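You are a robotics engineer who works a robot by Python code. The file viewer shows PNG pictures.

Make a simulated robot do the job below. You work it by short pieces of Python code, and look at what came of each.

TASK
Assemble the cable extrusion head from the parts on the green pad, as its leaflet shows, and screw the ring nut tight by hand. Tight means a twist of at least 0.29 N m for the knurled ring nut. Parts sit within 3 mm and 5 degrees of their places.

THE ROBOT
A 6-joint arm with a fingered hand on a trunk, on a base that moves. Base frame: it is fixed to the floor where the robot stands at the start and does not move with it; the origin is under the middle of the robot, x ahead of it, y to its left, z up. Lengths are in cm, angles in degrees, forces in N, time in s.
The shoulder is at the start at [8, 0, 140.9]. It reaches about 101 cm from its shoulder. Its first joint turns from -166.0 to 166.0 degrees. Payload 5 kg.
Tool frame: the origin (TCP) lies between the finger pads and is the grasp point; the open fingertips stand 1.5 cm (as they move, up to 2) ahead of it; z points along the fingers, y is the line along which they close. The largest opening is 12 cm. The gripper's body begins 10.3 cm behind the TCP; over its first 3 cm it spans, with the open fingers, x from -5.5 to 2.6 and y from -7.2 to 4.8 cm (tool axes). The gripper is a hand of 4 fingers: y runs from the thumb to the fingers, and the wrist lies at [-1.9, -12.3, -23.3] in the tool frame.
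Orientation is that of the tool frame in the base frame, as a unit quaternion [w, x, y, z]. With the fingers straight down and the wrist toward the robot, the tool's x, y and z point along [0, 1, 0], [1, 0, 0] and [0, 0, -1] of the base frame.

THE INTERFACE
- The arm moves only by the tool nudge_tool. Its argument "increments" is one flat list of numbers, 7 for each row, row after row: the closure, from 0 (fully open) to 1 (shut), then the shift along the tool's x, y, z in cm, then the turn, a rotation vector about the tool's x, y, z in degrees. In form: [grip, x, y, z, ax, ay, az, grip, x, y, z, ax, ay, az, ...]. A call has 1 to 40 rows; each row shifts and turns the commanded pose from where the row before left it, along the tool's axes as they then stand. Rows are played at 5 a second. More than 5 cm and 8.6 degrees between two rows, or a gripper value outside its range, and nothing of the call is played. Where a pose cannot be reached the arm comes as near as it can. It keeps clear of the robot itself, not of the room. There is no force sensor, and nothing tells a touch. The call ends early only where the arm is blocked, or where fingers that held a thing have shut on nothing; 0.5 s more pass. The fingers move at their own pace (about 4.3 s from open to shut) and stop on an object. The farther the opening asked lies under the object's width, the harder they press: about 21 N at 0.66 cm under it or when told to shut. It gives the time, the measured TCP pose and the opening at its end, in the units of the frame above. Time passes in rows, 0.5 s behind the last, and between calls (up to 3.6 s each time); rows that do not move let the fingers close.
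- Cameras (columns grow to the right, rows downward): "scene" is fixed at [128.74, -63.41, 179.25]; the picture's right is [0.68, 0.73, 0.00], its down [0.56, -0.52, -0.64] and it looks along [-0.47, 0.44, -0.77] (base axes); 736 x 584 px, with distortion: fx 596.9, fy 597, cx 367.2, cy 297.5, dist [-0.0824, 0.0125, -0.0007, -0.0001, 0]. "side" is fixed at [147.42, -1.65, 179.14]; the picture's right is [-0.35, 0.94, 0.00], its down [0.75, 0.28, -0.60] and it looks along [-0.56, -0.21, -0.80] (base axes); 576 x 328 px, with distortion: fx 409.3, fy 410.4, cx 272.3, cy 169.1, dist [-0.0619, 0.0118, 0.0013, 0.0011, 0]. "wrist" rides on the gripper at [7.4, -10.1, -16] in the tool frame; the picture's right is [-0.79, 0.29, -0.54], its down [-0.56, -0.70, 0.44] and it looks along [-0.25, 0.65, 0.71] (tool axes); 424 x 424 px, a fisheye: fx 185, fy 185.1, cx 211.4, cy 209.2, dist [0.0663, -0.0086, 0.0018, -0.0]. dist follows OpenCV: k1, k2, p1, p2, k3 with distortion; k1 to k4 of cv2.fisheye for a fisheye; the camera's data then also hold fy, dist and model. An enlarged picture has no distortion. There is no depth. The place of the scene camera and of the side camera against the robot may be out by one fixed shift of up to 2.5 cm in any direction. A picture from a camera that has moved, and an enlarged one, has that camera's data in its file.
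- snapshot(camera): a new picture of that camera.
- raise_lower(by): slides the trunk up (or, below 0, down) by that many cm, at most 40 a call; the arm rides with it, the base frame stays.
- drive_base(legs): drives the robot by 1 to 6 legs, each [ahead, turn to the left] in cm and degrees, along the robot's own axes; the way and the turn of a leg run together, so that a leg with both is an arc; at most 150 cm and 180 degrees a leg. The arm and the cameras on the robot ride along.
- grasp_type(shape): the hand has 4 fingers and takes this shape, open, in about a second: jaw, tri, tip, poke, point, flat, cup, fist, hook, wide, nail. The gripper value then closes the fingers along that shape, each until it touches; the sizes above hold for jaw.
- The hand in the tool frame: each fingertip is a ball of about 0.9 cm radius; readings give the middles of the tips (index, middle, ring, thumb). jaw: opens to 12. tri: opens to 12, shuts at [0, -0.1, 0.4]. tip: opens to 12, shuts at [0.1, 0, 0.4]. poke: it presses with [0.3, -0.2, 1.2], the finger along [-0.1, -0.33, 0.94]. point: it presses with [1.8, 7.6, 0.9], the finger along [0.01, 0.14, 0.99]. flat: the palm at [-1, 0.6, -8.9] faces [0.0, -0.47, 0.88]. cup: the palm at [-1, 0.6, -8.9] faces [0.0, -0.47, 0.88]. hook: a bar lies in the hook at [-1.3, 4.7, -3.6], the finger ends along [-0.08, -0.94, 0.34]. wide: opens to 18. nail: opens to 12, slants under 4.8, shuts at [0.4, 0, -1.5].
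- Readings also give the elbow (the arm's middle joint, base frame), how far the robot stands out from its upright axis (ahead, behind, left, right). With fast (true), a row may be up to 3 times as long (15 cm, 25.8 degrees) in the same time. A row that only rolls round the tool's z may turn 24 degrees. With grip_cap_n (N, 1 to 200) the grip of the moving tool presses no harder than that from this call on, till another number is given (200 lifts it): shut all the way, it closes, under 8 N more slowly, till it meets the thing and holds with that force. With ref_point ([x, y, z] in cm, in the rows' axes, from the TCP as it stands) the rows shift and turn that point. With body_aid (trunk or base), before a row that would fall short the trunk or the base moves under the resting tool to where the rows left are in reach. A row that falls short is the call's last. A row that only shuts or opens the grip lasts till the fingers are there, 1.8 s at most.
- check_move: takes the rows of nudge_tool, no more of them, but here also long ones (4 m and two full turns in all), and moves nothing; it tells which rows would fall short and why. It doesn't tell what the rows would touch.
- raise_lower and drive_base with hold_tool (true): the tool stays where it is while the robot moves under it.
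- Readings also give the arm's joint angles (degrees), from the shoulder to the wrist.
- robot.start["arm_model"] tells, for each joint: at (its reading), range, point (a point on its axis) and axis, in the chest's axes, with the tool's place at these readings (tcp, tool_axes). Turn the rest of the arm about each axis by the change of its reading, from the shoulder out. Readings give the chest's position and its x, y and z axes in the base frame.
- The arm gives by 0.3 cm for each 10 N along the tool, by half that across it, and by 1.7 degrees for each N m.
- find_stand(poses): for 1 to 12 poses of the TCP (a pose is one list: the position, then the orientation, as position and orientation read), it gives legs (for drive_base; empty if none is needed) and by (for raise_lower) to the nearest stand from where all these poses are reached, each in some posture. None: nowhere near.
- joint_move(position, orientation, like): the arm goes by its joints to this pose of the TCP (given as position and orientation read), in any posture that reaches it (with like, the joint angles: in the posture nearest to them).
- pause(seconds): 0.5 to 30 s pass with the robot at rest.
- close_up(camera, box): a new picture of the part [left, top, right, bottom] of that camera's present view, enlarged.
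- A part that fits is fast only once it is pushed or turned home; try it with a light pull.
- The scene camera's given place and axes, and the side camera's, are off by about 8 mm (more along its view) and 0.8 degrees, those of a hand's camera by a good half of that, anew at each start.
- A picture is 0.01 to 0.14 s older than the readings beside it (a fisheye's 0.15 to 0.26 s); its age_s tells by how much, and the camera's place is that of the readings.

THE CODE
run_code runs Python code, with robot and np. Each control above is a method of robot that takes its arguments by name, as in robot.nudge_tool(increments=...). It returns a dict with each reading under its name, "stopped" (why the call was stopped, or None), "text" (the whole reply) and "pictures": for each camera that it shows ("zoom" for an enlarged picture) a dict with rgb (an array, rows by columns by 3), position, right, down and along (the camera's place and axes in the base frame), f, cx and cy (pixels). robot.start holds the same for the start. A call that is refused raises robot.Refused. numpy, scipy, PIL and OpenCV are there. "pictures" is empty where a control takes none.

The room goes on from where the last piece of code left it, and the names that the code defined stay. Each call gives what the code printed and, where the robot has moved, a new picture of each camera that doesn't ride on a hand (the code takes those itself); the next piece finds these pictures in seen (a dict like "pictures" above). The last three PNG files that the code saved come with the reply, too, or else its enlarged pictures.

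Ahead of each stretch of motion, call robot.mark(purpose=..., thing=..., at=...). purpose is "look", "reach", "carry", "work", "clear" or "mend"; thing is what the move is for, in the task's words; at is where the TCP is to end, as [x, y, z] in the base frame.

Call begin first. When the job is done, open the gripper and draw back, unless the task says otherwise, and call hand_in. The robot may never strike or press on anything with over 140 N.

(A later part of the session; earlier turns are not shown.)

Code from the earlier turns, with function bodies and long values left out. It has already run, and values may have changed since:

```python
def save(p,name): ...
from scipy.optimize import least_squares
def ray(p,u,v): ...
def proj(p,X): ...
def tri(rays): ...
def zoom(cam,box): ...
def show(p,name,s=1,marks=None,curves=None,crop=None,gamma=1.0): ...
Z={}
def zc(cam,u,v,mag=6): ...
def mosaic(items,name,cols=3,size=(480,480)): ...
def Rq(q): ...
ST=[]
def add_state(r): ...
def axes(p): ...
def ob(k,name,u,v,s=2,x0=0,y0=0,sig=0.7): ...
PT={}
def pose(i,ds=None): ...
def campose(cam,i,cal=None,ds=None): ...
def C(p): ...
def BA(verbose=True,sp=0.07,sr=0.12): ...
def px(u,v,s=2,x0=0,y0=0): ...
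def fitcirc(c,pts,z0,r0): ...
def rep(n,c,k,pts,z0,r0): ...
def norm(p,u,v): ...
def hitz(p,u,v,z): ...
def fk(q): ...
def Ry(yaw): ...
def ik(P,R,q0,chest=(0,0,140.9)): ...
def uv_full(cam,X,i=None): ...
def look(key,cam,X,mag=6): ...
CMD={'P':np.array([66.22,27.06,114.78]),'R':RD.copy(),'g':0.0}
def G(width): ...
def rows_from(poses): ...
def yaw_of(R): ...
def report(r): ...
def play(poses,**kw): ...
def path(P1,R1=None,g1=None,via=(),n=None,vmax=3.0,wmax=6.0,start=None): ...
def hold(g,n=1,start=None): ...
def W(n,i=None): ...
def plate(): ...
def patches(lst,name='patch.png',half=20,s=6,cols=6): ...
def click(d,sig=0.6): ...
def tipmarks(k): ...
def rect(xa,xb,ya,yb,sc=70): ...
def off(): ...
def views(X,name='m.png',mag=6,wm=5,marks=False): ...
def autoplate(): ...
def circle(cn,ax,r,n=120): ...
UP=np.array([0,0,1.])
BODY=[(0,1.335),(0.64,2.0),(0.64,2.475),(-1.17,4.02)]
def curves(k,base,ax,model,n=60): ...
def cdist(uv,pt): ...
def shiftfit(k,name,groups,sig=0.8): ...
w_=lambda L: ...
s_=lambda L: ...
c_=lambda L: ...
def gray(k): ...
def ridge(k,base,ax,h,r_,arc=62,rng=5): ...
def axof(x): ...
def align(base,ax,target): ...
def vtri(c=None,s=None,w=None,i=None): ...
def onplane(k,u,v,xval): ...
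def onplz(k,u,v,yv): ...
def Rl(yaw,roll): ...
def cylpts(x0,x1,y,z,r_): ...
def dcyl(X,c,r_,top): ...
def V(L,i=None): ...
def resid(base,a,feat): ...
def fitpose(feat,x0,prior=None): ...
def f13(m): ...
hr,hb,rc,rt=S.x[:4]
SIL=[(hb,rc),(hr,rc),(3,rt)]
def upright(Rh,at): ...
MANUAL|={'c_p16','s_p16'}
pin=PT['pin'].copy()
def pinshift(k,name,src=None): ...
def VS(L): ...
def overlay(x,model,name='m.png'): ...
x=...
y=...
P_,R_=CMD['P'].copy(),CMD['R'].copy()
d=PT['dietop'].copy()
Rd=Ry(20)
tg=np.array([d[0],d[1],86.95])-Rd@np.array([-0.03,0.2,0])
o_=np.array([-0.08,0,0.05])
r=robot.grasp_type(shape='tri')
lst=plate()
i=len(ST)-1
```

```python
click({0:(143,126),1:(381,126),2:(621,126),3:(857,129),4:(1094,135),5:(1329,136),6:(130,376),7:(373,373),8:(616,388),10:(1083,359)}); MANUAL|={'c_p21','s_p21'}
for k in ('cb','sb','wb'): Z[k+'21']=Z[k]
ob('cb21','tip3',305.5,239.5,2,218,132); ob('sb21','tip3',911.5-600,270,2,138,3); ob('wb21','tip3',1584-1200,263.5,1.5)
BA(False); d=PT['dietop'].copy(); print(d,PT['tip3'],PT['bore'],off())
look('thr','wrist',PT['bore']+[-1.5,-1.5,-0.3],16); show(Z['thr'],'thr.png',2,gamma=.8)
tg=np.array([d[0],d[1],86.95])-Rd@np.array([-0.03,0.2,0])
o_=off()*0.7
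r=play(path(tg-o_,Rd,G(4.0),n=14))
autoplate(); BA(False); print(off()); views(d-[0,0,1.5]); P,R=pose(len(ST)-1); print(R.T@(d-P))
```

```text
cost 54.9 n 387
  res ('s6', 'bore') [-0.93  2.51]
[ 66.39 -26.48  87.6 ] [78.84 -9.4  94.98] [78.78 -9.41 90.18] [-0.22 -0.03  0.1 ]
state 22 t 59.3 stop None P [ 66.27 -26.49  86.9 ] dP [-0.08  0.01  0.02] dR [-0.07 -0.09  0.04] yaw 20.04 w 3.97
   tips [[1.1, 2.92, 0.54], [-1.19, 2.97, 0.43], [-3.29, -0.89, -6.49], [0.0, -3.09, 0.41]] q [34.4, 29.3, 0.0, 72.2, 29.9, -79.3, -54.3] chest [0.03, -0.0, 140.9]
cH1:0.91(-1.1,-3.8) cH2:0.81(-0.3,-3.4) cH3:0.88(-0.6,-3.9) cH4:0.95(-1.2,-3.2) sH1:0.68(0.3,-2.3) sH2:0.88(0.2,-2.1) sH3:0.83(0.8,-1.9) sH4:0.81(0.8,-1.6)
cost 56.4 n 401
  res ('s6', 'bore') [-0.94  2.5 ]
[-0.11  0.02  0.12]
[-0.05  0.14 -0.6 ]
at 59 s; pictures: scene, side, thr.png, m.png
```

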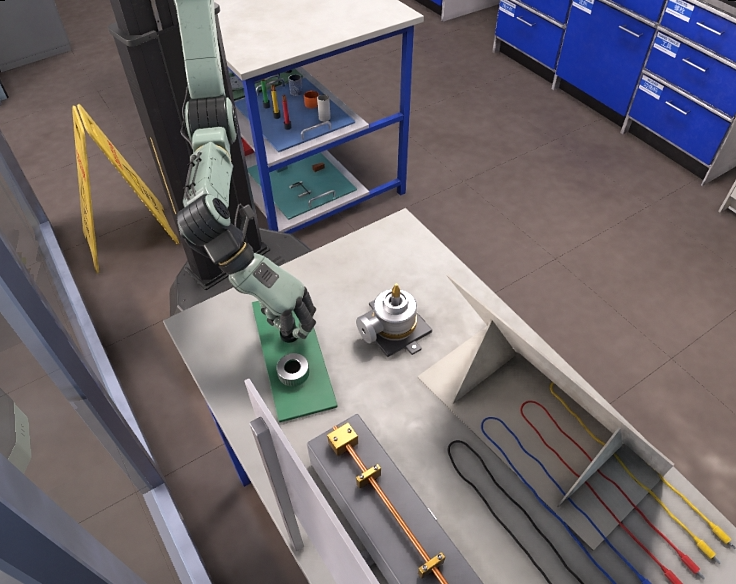

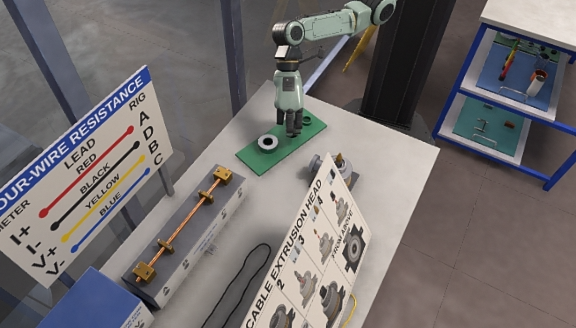

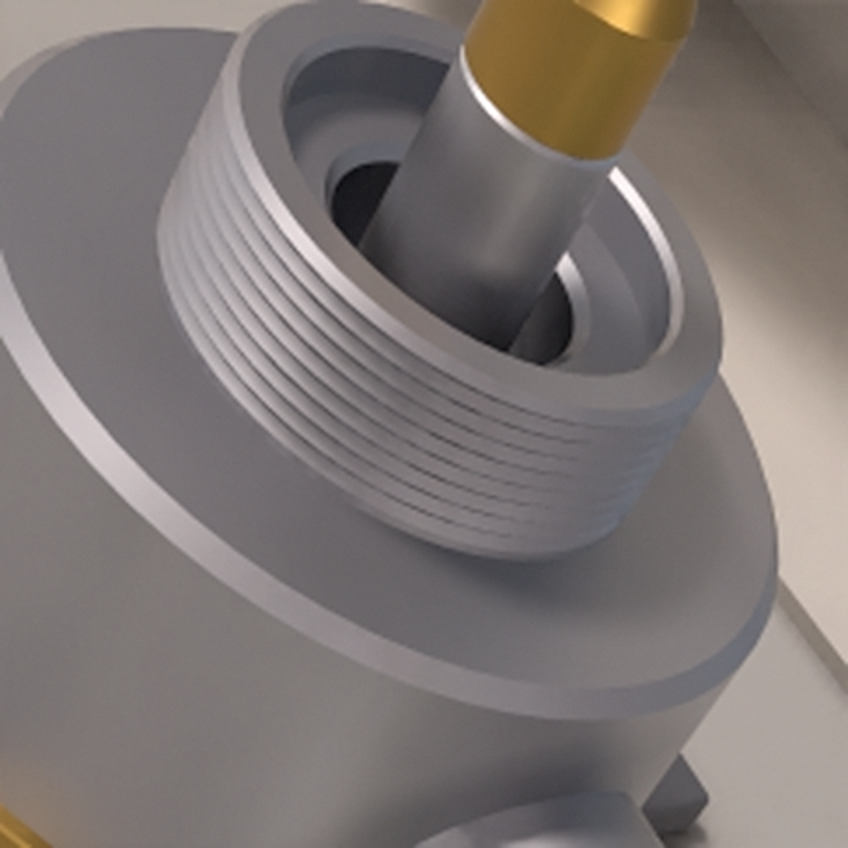

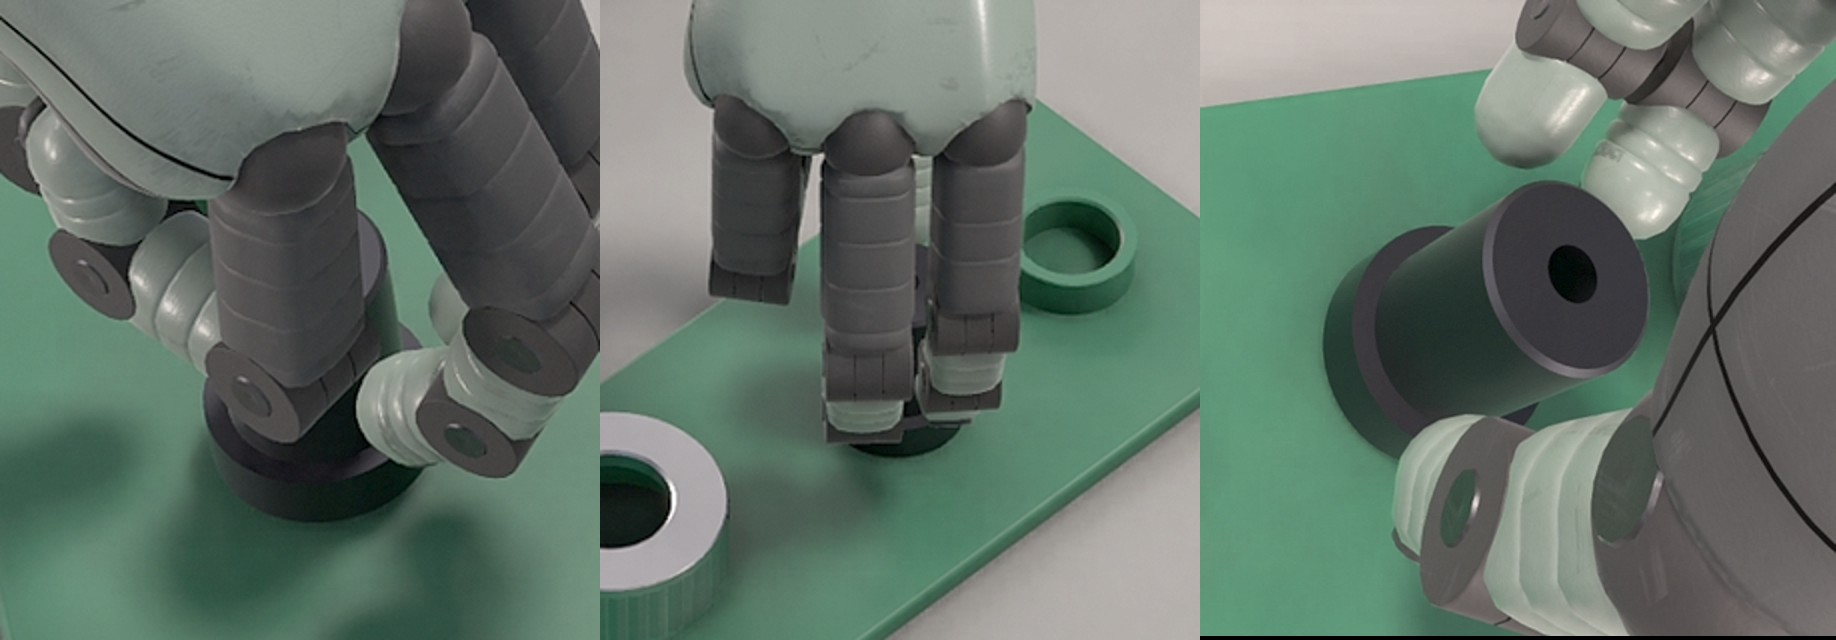

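```python
ob('w22','dietop',1572.5-1200,274,1.5); BA(False); d=PT['dietop'].copy()
def f22(m):
    return resid(d,UP,[('circ',(m[0],m[1]),V([(1482,250),(1495,320),(1570,378),(1530,362)],22)),('circ',(m[2],m[3]),V([(1352,325),(1385,243),(1430,226),(1380,410),(204,395),(310,483)],22)),('circ',(m[4],m[3]),V([(1323,345),(1340,285),(1345,415),(315,522),(240,497),(390,495),(900,456)],22))])
S=least_squares(f22,[-.12,1.5,-3.5,1.9,-4.6]); print(S.x,S.fun); DM=S.x
r=play(hold(1.0,2),grip_cap_n=14)
assert 1.9<r['grip_width']<3.2
b=PT['bore'].copy()
robot.mark(purpose='carry',thing='black die',at=[78.6,-9.5,94.3])
hov=np.array([b[0],b[1],99.8])-Rd@np.array([-0.03,0.2,0])-np.array([-0.1,-0.03,0.02])
pp=path(hov,Rd,via=[CMD['P']+[0,0,17],hov+[-2.5,-3.5,5]],vmax=2.4)
print(np.array([p[0] for p in pp])[-9:])
r=play(pp)
lst=plate(); views([b[0],b[1],96],wm=5); i=len(ST)-1
patches(lst+[(f'w{i}','tip3'),(f's{i}','tip3'),(f'c{i}','tip3')])
```

```text
cost 57.1 n 403
  res ('s6', 'bore') [-0.94  2.51]
[-0.19  1.49 -3.51  1.9  -4.54] [-1.11  0.18  0.18  0.7  -0.5   0.92 -0.03  0.62 -0.74 -0.53  0.51 -0.54  0.43  0.7   0.07 -1.46 -0.17]
state 23 t 61.7 stop None P [ 66.38 -26.44  87.05] dP [0.03 0.06 0.17] dR [-0.07 -0.09  0.04] yaw 20.04 w 2.21
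   tips [[1.21, 1.69, 0.46], [-1.14, 1.9, 0.49], [-3.24, -0.5, -7.8], [0.0, -2.15, 0.29]] q [34.3, 29.4, 0.0, 72.3, 29.9, -79.3, -54.1] chest [0.07, -0.0, 140.9]
[[ 72.65 -17.79 102.11]
 [ 73.93 -16.03 102.41]
 [ 75.13 -14.36 102.38]
 [ 76.22 -12.86 102.09]
 [ 77.13 -11.59 101.59]
 [ 77.84 -10.61 100.99]
 [ 78.32  -9.93 100.39]
 [ 78.6   -9.54  99.95]
 [ 78.69  -9.42  99.78]]
state 24 t 66.2 stop None P [ 78.44  -9.38 100.05] dP [-0.25  0.04  0.27] dR [ 0.23  0.12 -0.05] yaw 19.95 w 2.15
   tips [[1.1, 1.81, 0.51], [-1.14, 1.9, 0.49], [-3.39, -0.59, -7.76], [0.34, -2.14, 0.32]] q [14.5, 40.2, 0.0, 75.1, 20.2, -84.0, -30.9] chest [0.07, 0.01, 140.9]
at 66 s; pictures: scene, side, m.png, patch.png
```

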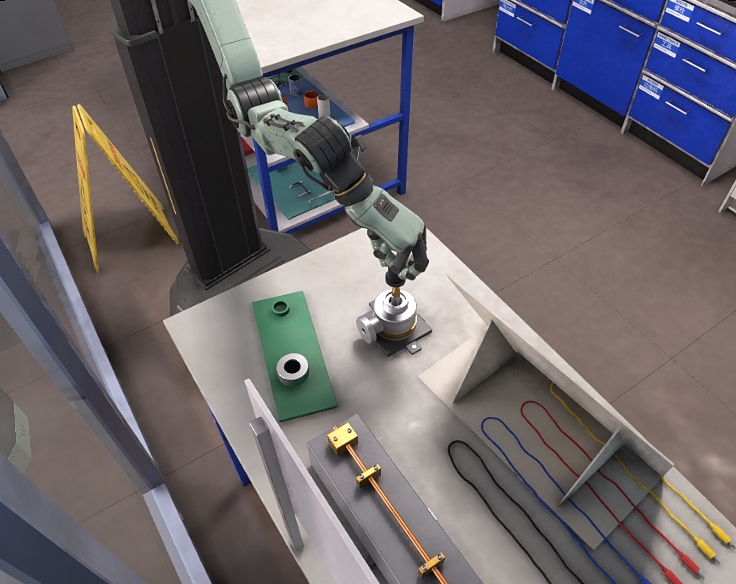

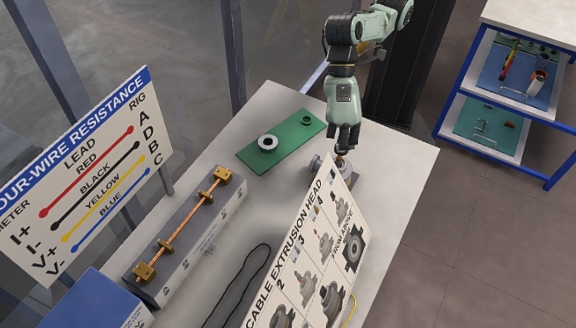

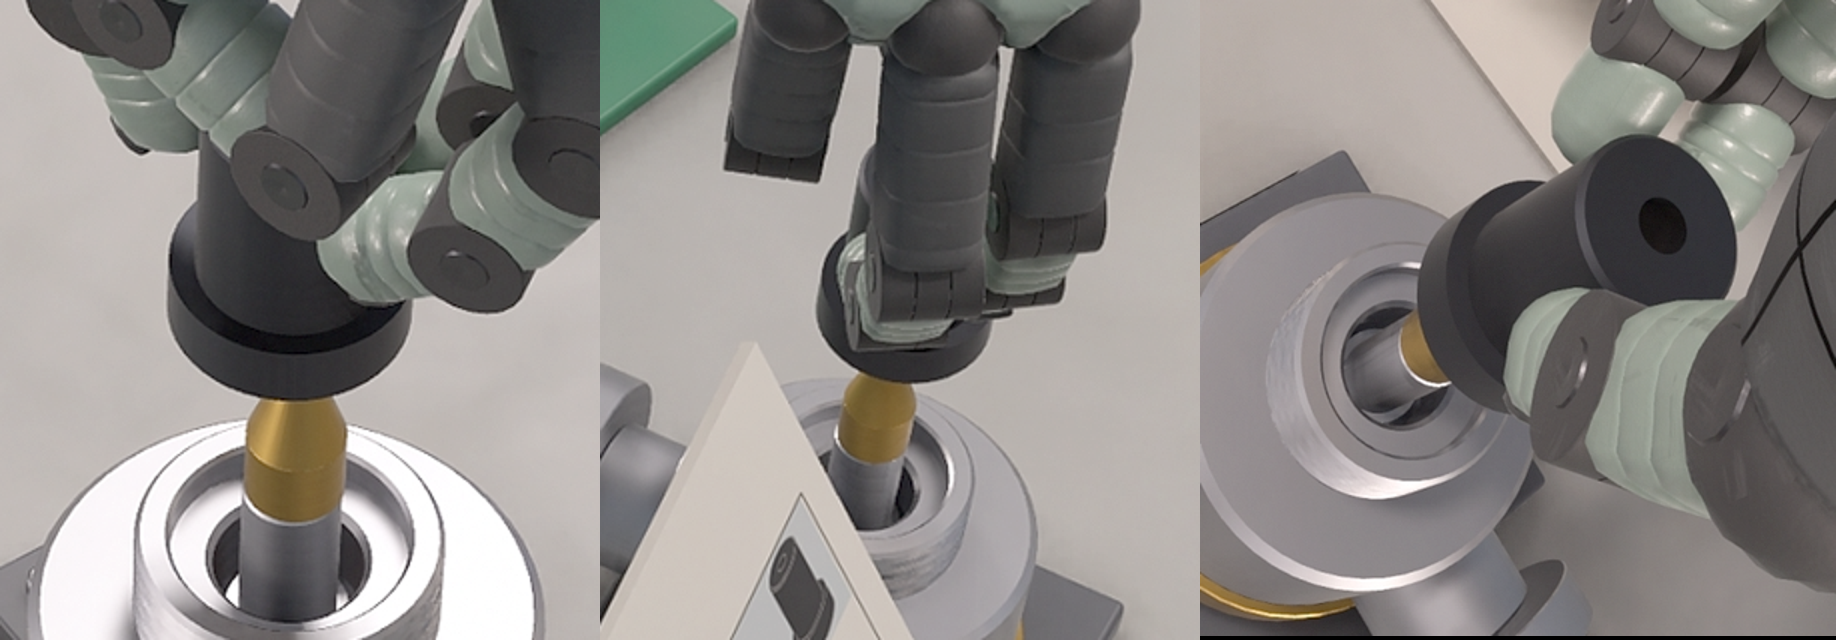

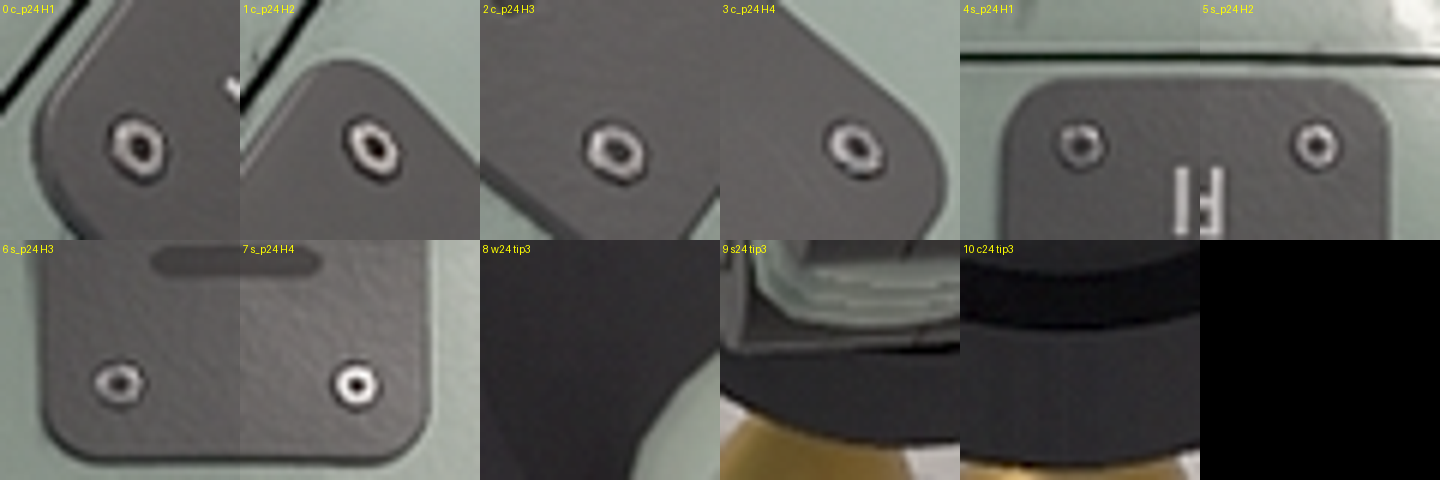

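```python
click({0:(140,148),1:(374,147),2:(617,151),3:(857,147),4:(1082,145),5:(1317,145),6:(120,384),7:(357,385)}); MANUAL|={'c_p24','s_p24'}
ww=lambda L:[q for k,q in V(L)]
shiftfit('w24','bore',[(BODY[0],ww([(1340,375),(1397,431),(1395,305)])),(BODY[1],ww([(1320,365),(1408,456),(1410,266)])),(BODY[2],ww([(1298,365),(1412,481),(1412,241)]))],1.0)
BA(False); b=PT['bore'].copy(); print(b,off())
HD=4.72
dt,df,db=(HD+DM[0],DM[1]),(HD+DM[2],DM[3]),(HD+DM[4],DM[3])
x=fitpose([('pt',HD,V([(1662.5,225.5)])),('circ',dt,V([(1574,200),(1590,265),(1640,134),(1736,240),(1705,160)])),
 ('circ',df,V([(1445,265),(1520,181),(290,353),(200,316),(380,322)])),
 ('sil',[df,db],V([(1417,295),(1430,362),(1470,402),(1445,220),(167.5,270),(167.5,300),(290,400),(210,376),(375,373),(411.5,305),(816,305),(905,382),(845,360),(965,364),(990,320)])),
 ('sil',[dt,(df[0],dt[1])],V([(198,180),(196,240)]))],np.r_[b[:2],95.8,0,0])
print(x[:3]-b); overlay(x,[dt,df,db])
```

```text
w24 shift [2.22 0.86] res [ 0.39  0.55 -2.53  0.14 -2.18 -1.98 -0.63 -2.45  0.45]
cost 59.1 n 421
  res ('s6', 'bore') [-1.02  2.52]
[78.79 -9.42 90.19] [-0.2   0.07  0.16]
base [78.41 -9.3  95.84] tilt [ 1.87 -0.42] sd [0.01 0.01 0.01] [0.28 0.23] 
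 res [ 1.94 -1.99  0.37 -1.41  1.46  2.17  6.14  0.41  0.01 -0.44 -1.97 -2.01 -0.12 -3.64 -2.12 -0.98  0.61  1.3  -1.66 -1.12 -0.84 -0.53 -1.11 -0.76
 -1.04  1.09  2.31 -0.05  0.6 ]
[-0.38  0.12  5.65]
at 66 s; pictures: m.png
```

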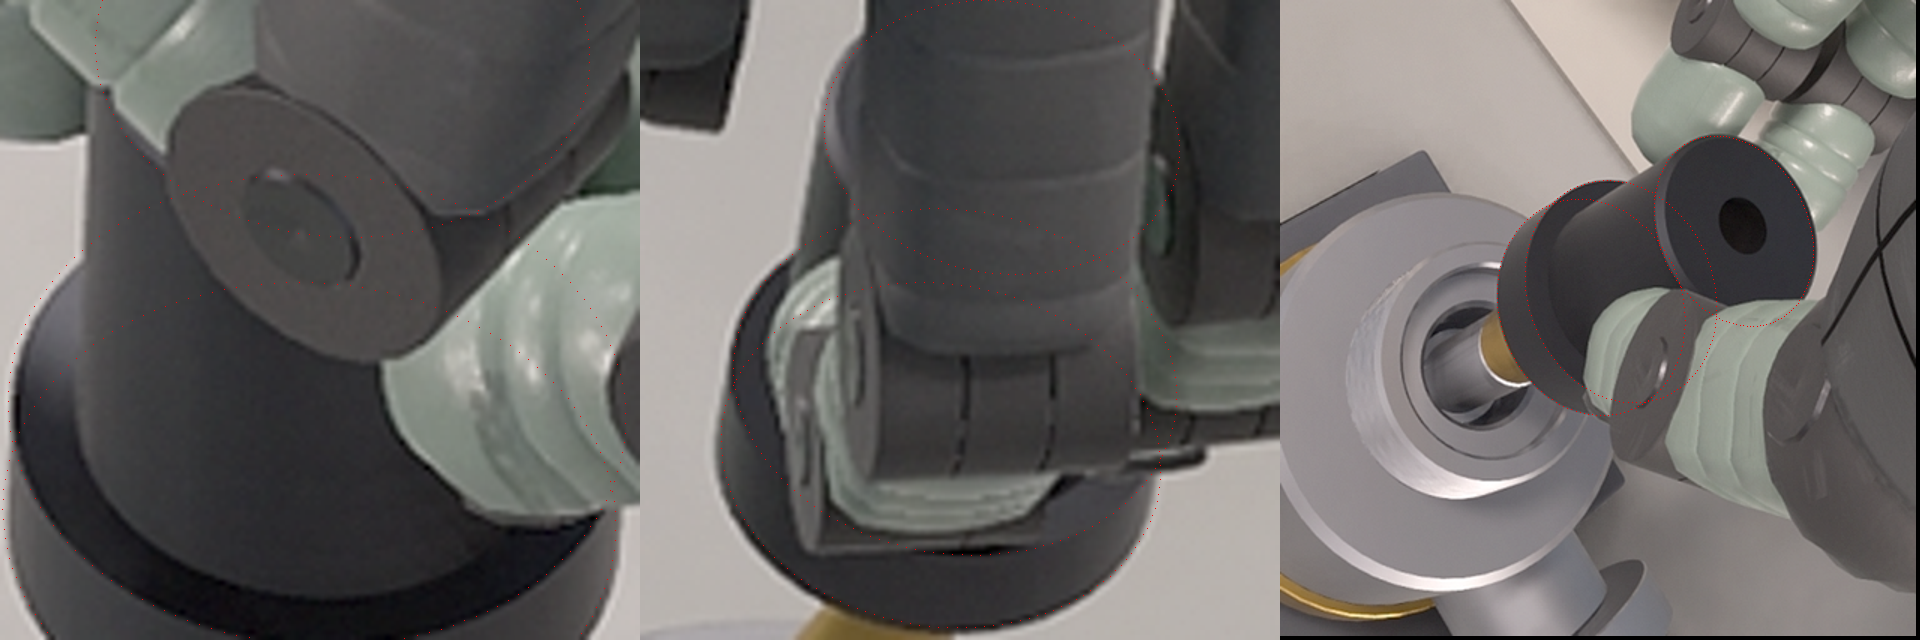

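```python
Pn,Rn=align(x[:3],axof(x),[b[0],b[1],95.0]); Pn=Pn+off()-np.array([-0.12,0.02,0.06])
p1=path(Pn,Rn,n=4)[:-1]; p2=path(Pn-[0,0,3.95],Rn,via=[Pn-[0,0,.3],Pn-[0,0,1]],n=9,start=p1[-1])
r=play(p1+p2)
autoplate(); BA(False); print(off()); views([b[0],b[1],92.5],wm=5)
```

```text
state 25 t 68.9 stop None P [78.71 -9.26 95.26] dP [-0.14  0.2   0.17] dR [-0.    0.07 -0.05] yaw 19.95 w 2.02
   tips [[1.1, 1.81, 0.51], [-1.0, 1.98, 0.5], [-3.39, -0.59, -7.76], [0.15, -2.09, 0.38]] q [14.4, 37.0, 0.0, 72.1, 20.6, -76.3, -33.7] chest [0.08, 0.01, 140.9]
cH1:0.80(-3.7,4.6) cH2:0.94(-4.1,5.1) cH3:0.93(-4.2,5.1) cH4:0.88(-3.4,4.9) sH1:0.84(-3.8,0.2) sH2:0.87(-4.2,0.2) sH3:0.69(-3.6,0.6) sH4:0.87(-3.8,-0.2)
cost 62.0 n 435
  res ('s6', 'bore') [-1.03  2.53]
[-0.13  0.09  0.11]
at 69 s; pictures: scene, side, m.png
```

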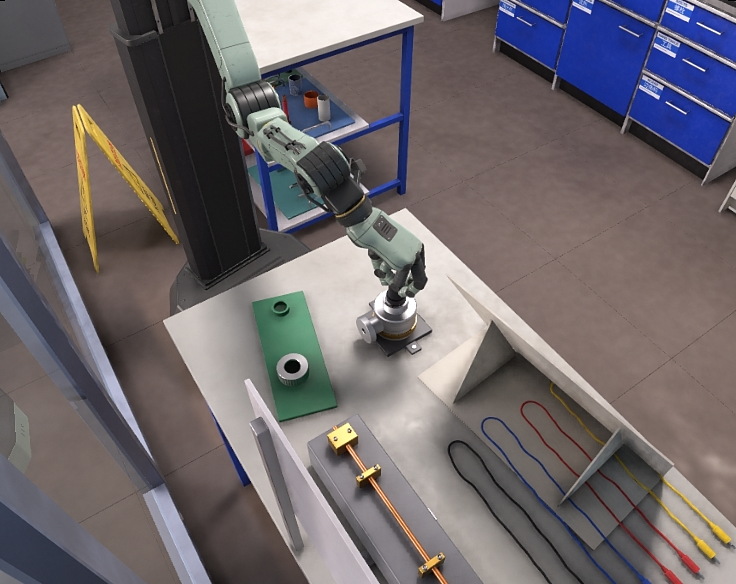

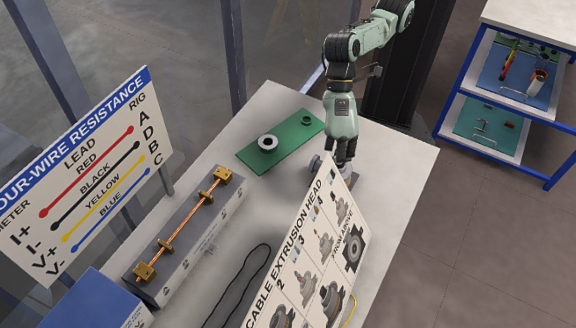

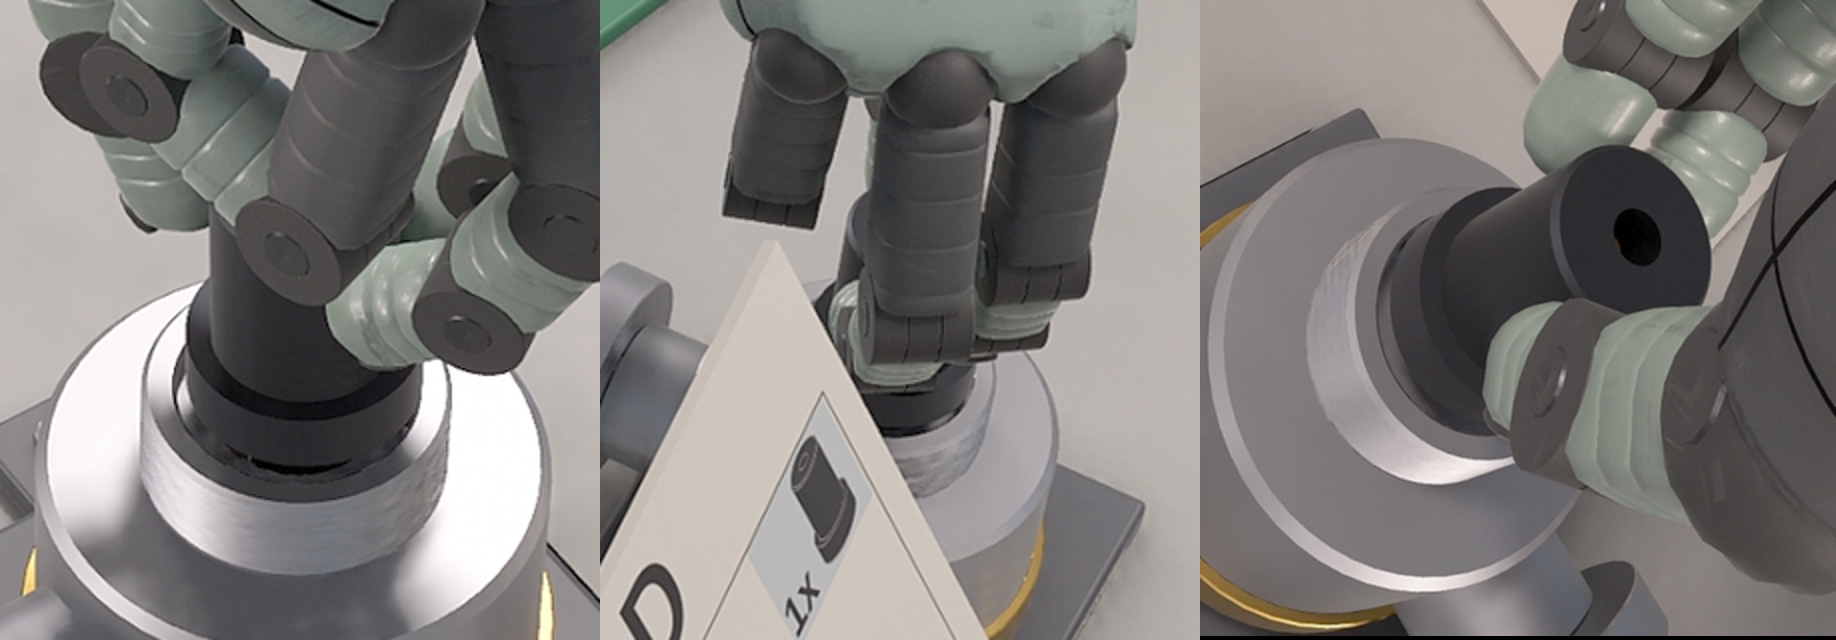

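```python
shiftfit('w25','bore',[(BODY[1],ww([(1376,315),(1400,382),(1480,435),(1400,240)])),(BODY[2],ww([(1354,315),(1480,459),(1450,189)])),((-1.3,4.0),ww([(1209,340),(1420,591),(1400,138)]))],1.2)
BA(False); b=PT['bore'].copy(); print(b,off())
x=fitpose([('pt',HD,V([(1637,237)])),('circ',dt,V([(1549,212),(1566,277),(1615,145),(1711,255)])),
 ('circ',df,V([(1419,275),(1495,188),(302,418),(215,381),(392,385)])),
 ('sil',[df,db],V([(1390,300),(1405,365),(1418,228),(186,330),(186,360),(302,460),(420,380),(895,428),(973,375)])),
 ('sil',[dt,(df[0],dt[1])],V([(210,250),(210,320),(838,265),(847,220)]))],np.r_[b[:2],91.1,0,0])
print(x[:3]-b); overlay(x,[dt,df,db])
```

```text
w25 shift [ 0.74 -1.49] res [-0.56 -2.28 -0.52 -0.65 -3.18 -4.23 -2.48  6.64  7.95  4.39]
cost 62.3 n 437
  res ('s6', 'bore') [-1.01  2.53]
[78.79 -9.41 90.2 ] [-0.15  0.08  0.1 ]
base [78.84 -9.33 91.08] tilt [-1.1  -0.99] sd [0.02 0.01 0.02] [0.31 0.24] 
 res [ 2.2  -1.44  0.09 -2.81  0.88  2.17 -0.19 -1.3  -0.19 -3.01 -1.18 -0.16 -1.46  0.49  1.38  1.16 -0.11  0.24 -1.77  1.97  0.78  0.41 -1.39 -0.67]
[0.05 0.07 0.88]
at 69 s; pictures: m.png
```

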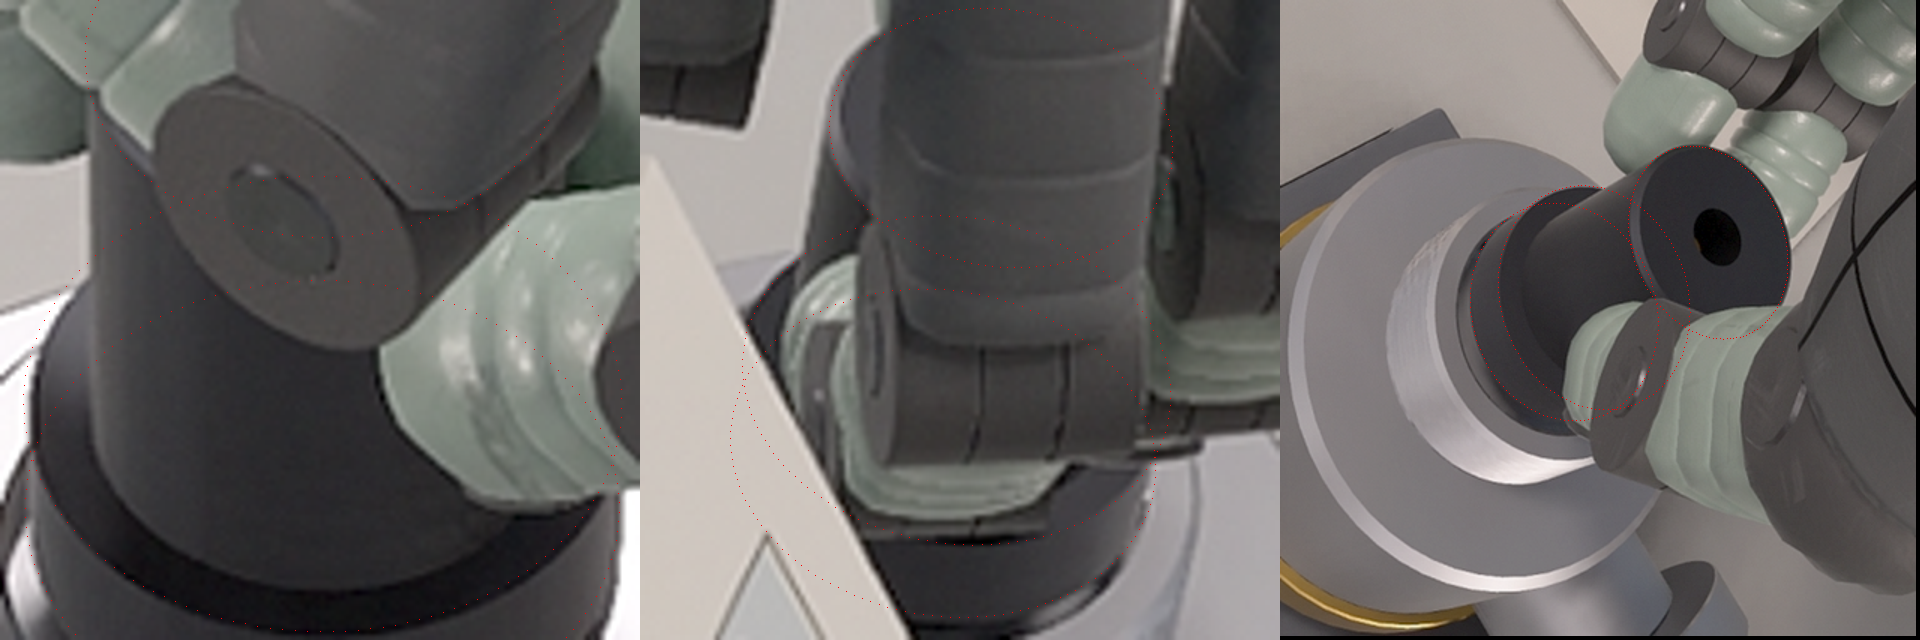

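```python
Pn,Rn=align(x[:3],axof(x),[b[0],b[1],90.95])
p1=path(Pn,Rn,n=2); p2=path(Pn-[0,0,0.95],Rn,n=6,start=p1[-1])
r=play(p1+p2)
autoplate(); BA(False); print(off()); views([b[0],b[1],92.5],wm=5)
```

```text
state 26 t 70.9 stop None P [78.71 -9.33 94.36] dP [-0.16  0.14  0.34] dR [-0.01 -0.06 -0.07] yaw 19.95 w 2.14
   tips [[1.22, 1.83, 0.53], [-1.0, 1.98, 0.5], [-3.39, -0.59, -7.76], [-0.05, -2.11, 0.29]] q [13.9, 37.4, 0.0, 70.6, 19.2, -75.8, -33.8] chest [0.04, 0.01, 140.9]
cH1:0.83(0.2,0.7) cH2:0.90(0.2,0.8) cH3:0.79(-0.6,0.9) cH4:0.81(-0.2,0.6) sH1:0.91(0.1,0.1) sH2:0.79(-0.8,0.6) sH3:0.76(-0.6,0.7) sH4:0.89(-0.1,0.3)
cost 62.6 n 453
  res ('s6', 'bore') [-1.01  2.54]
[-0.16  0.13  0.34]
at 71 s; pictures: scene, side, m.png
```

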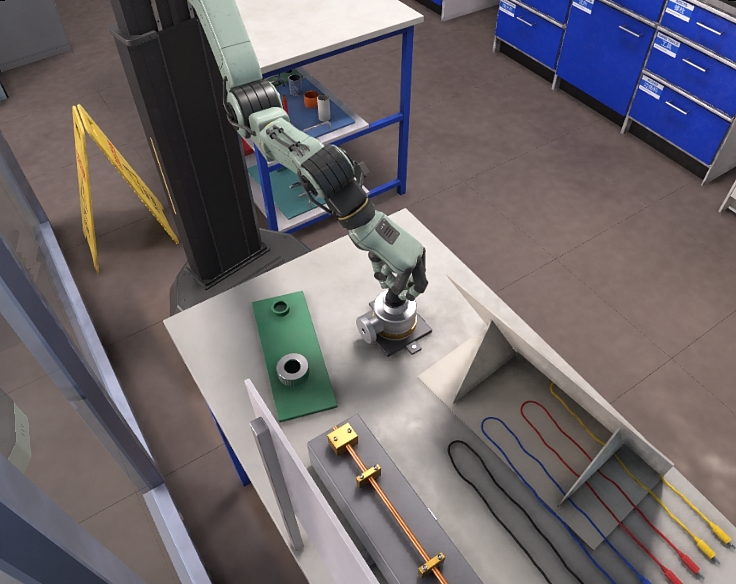

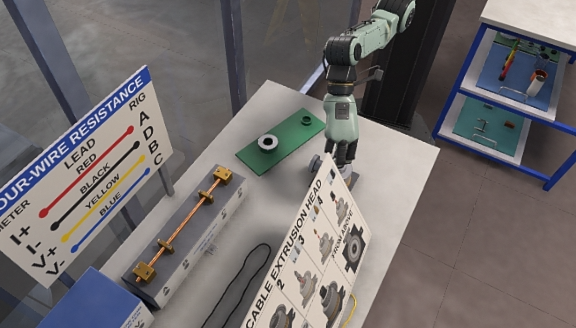

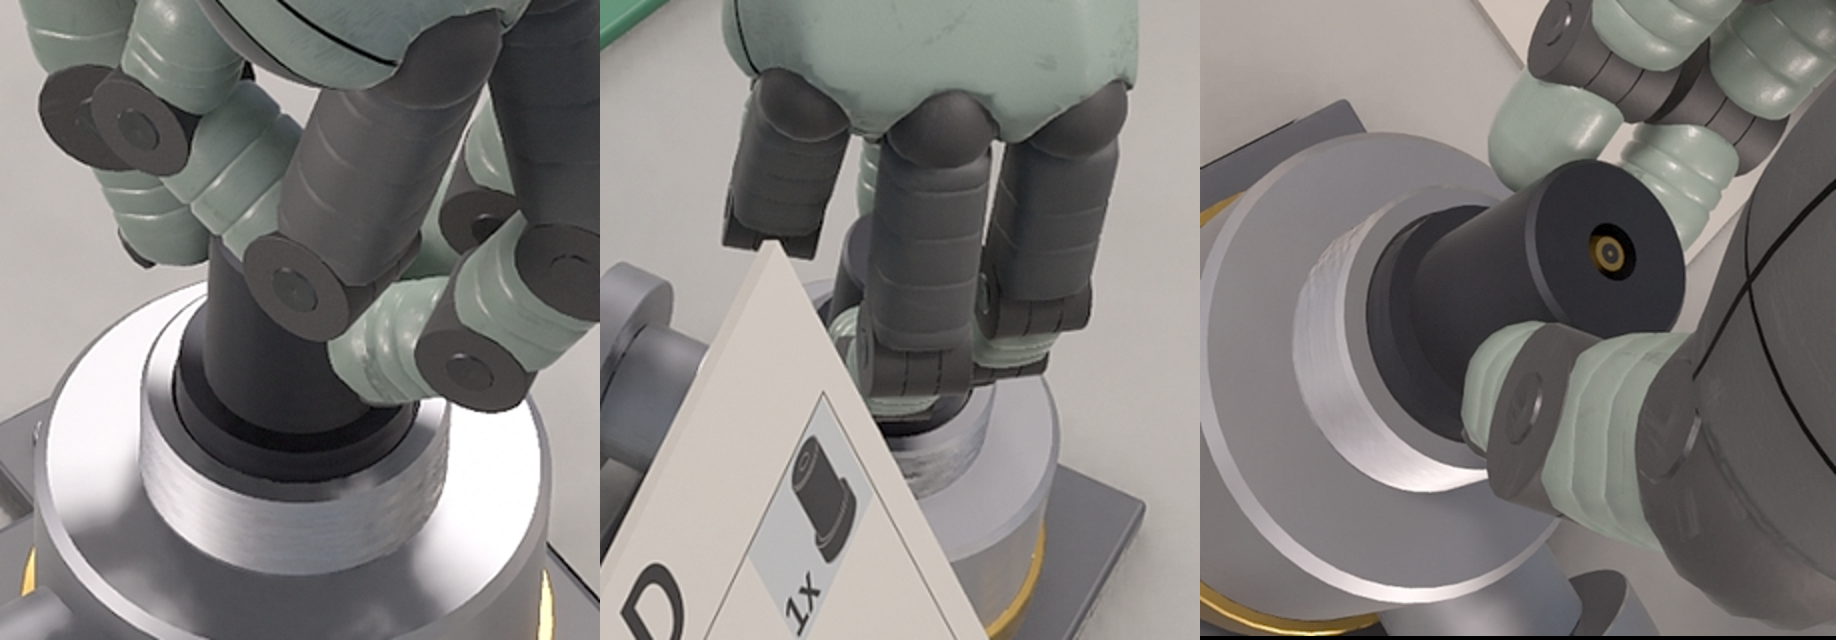

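```python
robot.mark(purpose='clear',thing='black die',at=[78.7,-9.4,97.5])
P_,R_=CMD['P'].copy(),CMD['R'].copy()
r=play([(P_+[0,0,z],R_,G(wd)) for z,wd in [(0.1,5),(0.18,5),(0.22,5),(0.25,5),(0.3,5),(0.4,5),(0.7,5.5),(1.4,6),(2.4,6.3),(3.5,6.6)]])
nt=PT['nuttop'].copy(); Rn_=Ry(0)
tg=np.array([nt[0],nt[1],nt[2]-0.6])-Rn_@np.array([0,0.14,0])
robot.mark(purpose='reach',thing='knurled ring nut',at=[float(v) for v in tg])
o_=np.array([-0.15,0,0.1])
pp=path(tg-o_+[0,0,3],Rn_,G(7.6),via=[CMD['P']+[-1,-5,3],tg+[0,0,11]]); print(robot.check_move(increments=rows_from(pp))['text'])
r=play(pp)
lst=plate(); views(nt,mag=5,wm=4); i=len(ST)-1
look(f'cb{i}','scene',pin); look(f'sb{i}','side',pin); look(f'wb{i}','wrist',pin,7)
mosaic([show(Z[f'cb{i}'],'tmp.jpg',2,crop=(218,132,518,452),gamma=.7),show(Z[f'sb{i}'],'tmp.jpg',2,crop=(138,3,438,323),gamma=.7),show(Z[f'wb{i}'],'tmp.jpg',1.5,gamma=.7)],'m2.png',3,(600,640))
patches(lst,cols=8,half=15)
```

```text
state 27 t 74.7 stop None P [78.75 -9.3  97.69] dP [-0.12  0.17  0.17] dR [-0.01 -0.06 -0.07] yaw 19.95 w 6.44
   tips [[1.12, 4.17, 0.5], [-1.05, 4.22, 0.46], [-3.28, -0.83, -6.6], [0.02, -4.32, 0.42]] q [14.0, 38.6, 0.0, 74.2, 18.9, -80.3, -32.3] chest [0.05, 0.01, 140.9]
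every row is in reach
fingertips at the last pose, as now bent (base frame): [[77.9, -30.4, 87.2], [77.9, -32.6, 87.2], [72.9, -34.8, 94.3], [69.4, -31.5, 87.3]]
state 28 t 77.8 stop None P [ 73.75 -31.52  87.91] dP [-0.17  0.01  0.35] dR [ 0.08 -0.24  0.16] yaw 0.16 w 7.71
   tips [[1.09, 4.68, 0.49], [-1.09, 4.58, 0.53], [-3.28, -0.83, -6.6], [-0.03, -4.69, 0.31]] q [32.2, 39.5, 0.0, 55.8, 21.1, -64.3, -36.3] chest [0.04, 0.01, 140.9]
at 78 s; pictures: scene, side, m.png, m2.png, patch.png
```

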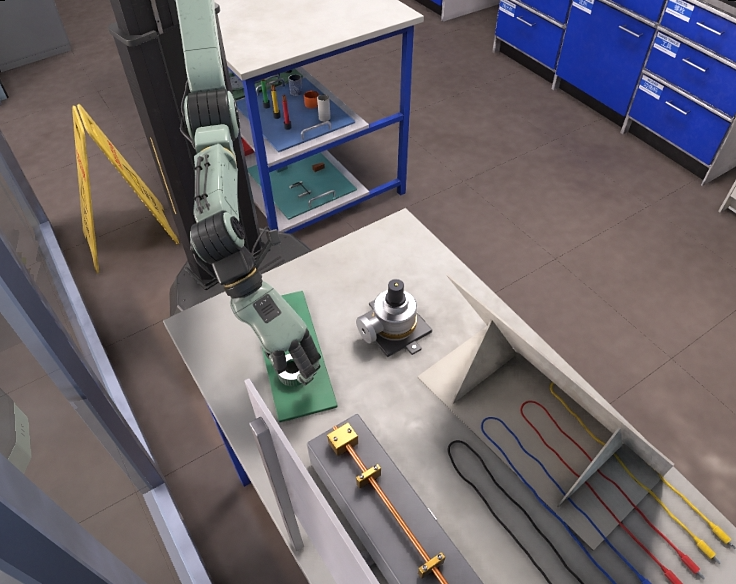

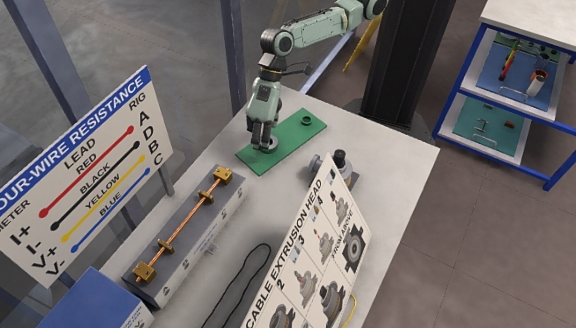

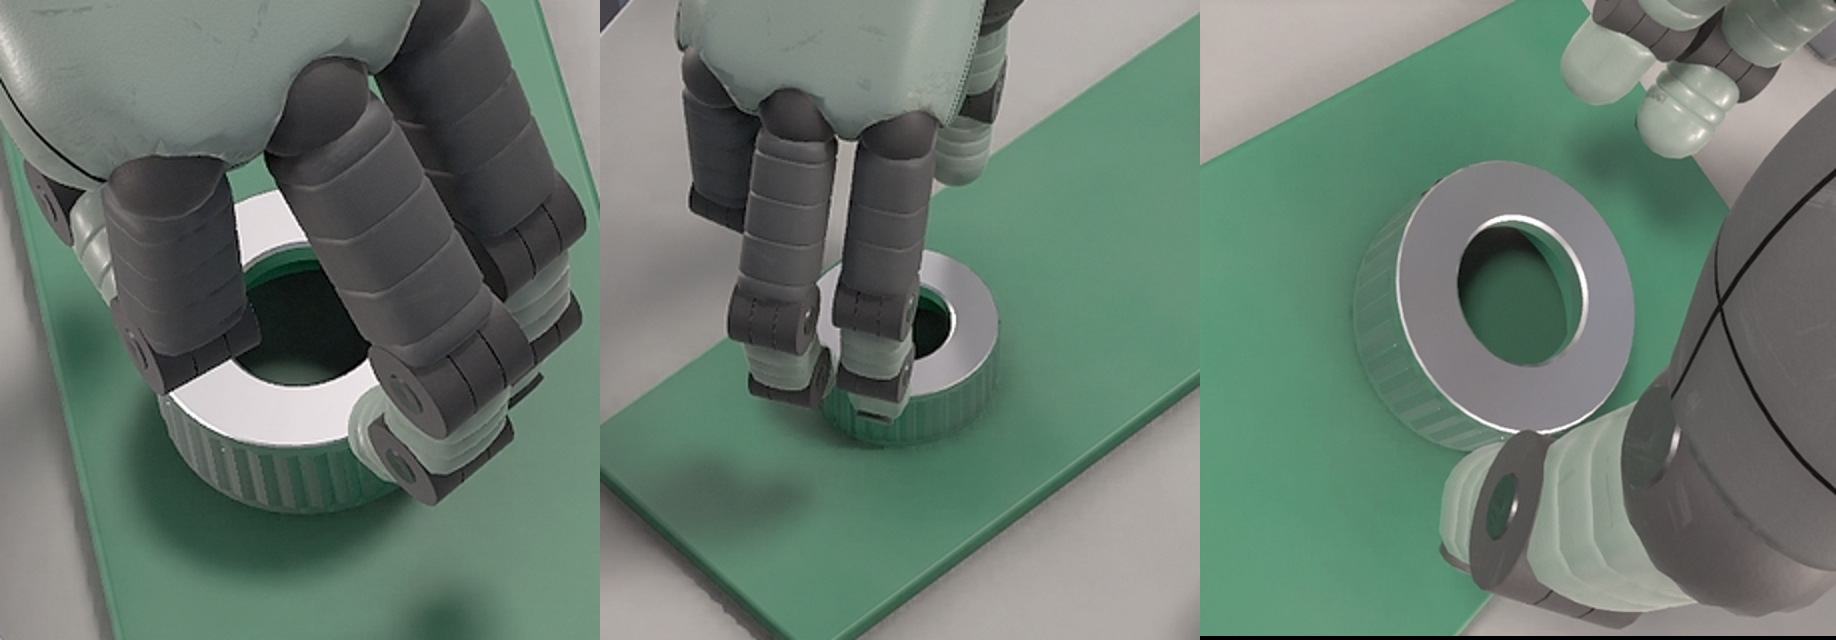

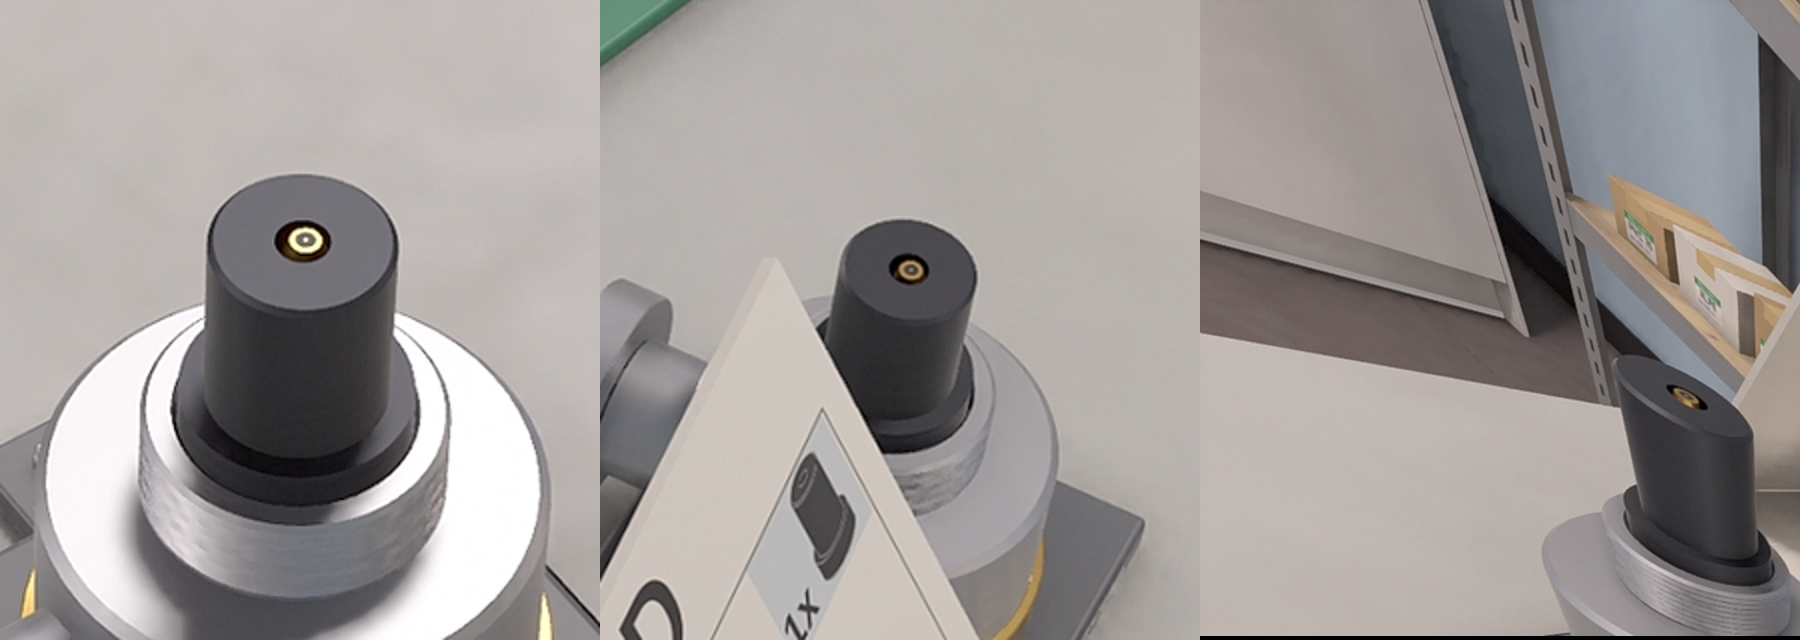

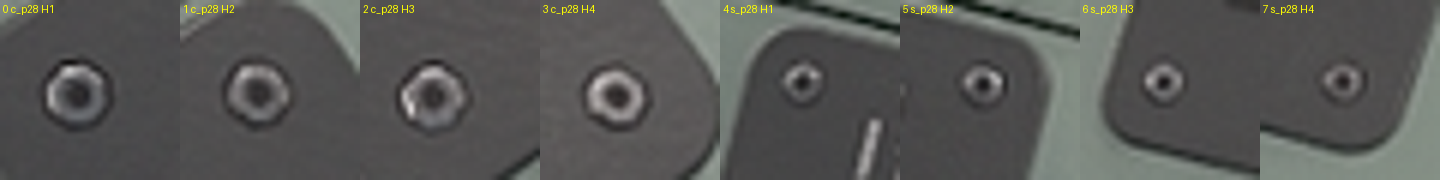

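```python
click({0:(77,95),1:(258,93),2:(433,97),3:(617,96),4:(803,82),5:(983,84),6:(1164,82),7:(1343,82)}); MANUAL|={'c_p28','s_p28'}
ob('cb28','die3',302.5,241,2,218,132); ob('sb28','die3',909.5-600,269,2,138,3); ob('wb28','die3',1687-1200,397,1.5,sig=1.2)
shiftfit('w28','nuttop',[((0,1.65),ww([(1457,280),(1510,214),(1588,300),(1533,366)])),((-.06,2.97),ww([(1396,275),(1502,160),(1635,320),(1533,436)]))],1.0)
BA(False); nt=PT['nuttop'].copy(); print(nt,PT['die3'],PT['bore'],off())
tg=np.array([nt[0],nt[1],nt[2]-0.62])-Rn_@np.array([0,0.14,0])
r=play(path(tg-np.array([-0.14,0.02,0.25]),Rn_,G(7.0),n=7))
autoplate(); BA(False); print(off()); views(nt,wm=4); P,R=pose(len(ST)-1); print(R.T@(nt-P))
```

```text
w28 shift [-1.11 -1.32] res [-0.64  0.24 -0.55 -0.67 -0.23 -0.39 -0.27  0.53]
cost 63.7 n 474
  res ('w_th0', 'T3') [ 1.65 -6.05]
  res ('s6', 'bore') [-1.01  2.56]
[ 73.92 -31.53  85.26] [78.81 -9.44 94.96] [78.79 -9.4  90.2 ] [-0.19 -0.03  0.39]
state 29 t 79.7 stop None P [ 73.73 -31.48  84.6 ] dP [-0.19  0.07  0.21] dR [ 0.08 -0.24  0.16] yaw 0.16 w 7.01
   tips [[1.01, 4.39, 0.42], [-1.14, 4.43, 0.5], [-3.31, -0.8, -6.55], [-0.05, -4.46, 0.43]] q [32.1, 39.9, 0.0, 49.7, 22.2, -58.9, -38.6] chest [0.05, -0.0, 140.9]
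cH1:0.90(-1.9,-2.2) cH2:0.88(-1.8,-2.2) cH3:0.81(-1.3,-1.3) cH4:0.90(-1.7,-2.1) sH1:0.91(-0.8,-1.9) sH2:0.83(-0.8,-2.6) sH3:0.79(-0.6,-2.2) sH4:0.68(-0.4,-2.3)
cost 65.1 n 488
  res ('w_th0', 'T3') [ 1.64 -6.1 ]
  res ('s6', 'bore') [-1.04  2.57]
[-0.19  0.04  0.31]
[-0.02  0.2  -0.56]
at 80 s; pictures: scene, side, m.png
```

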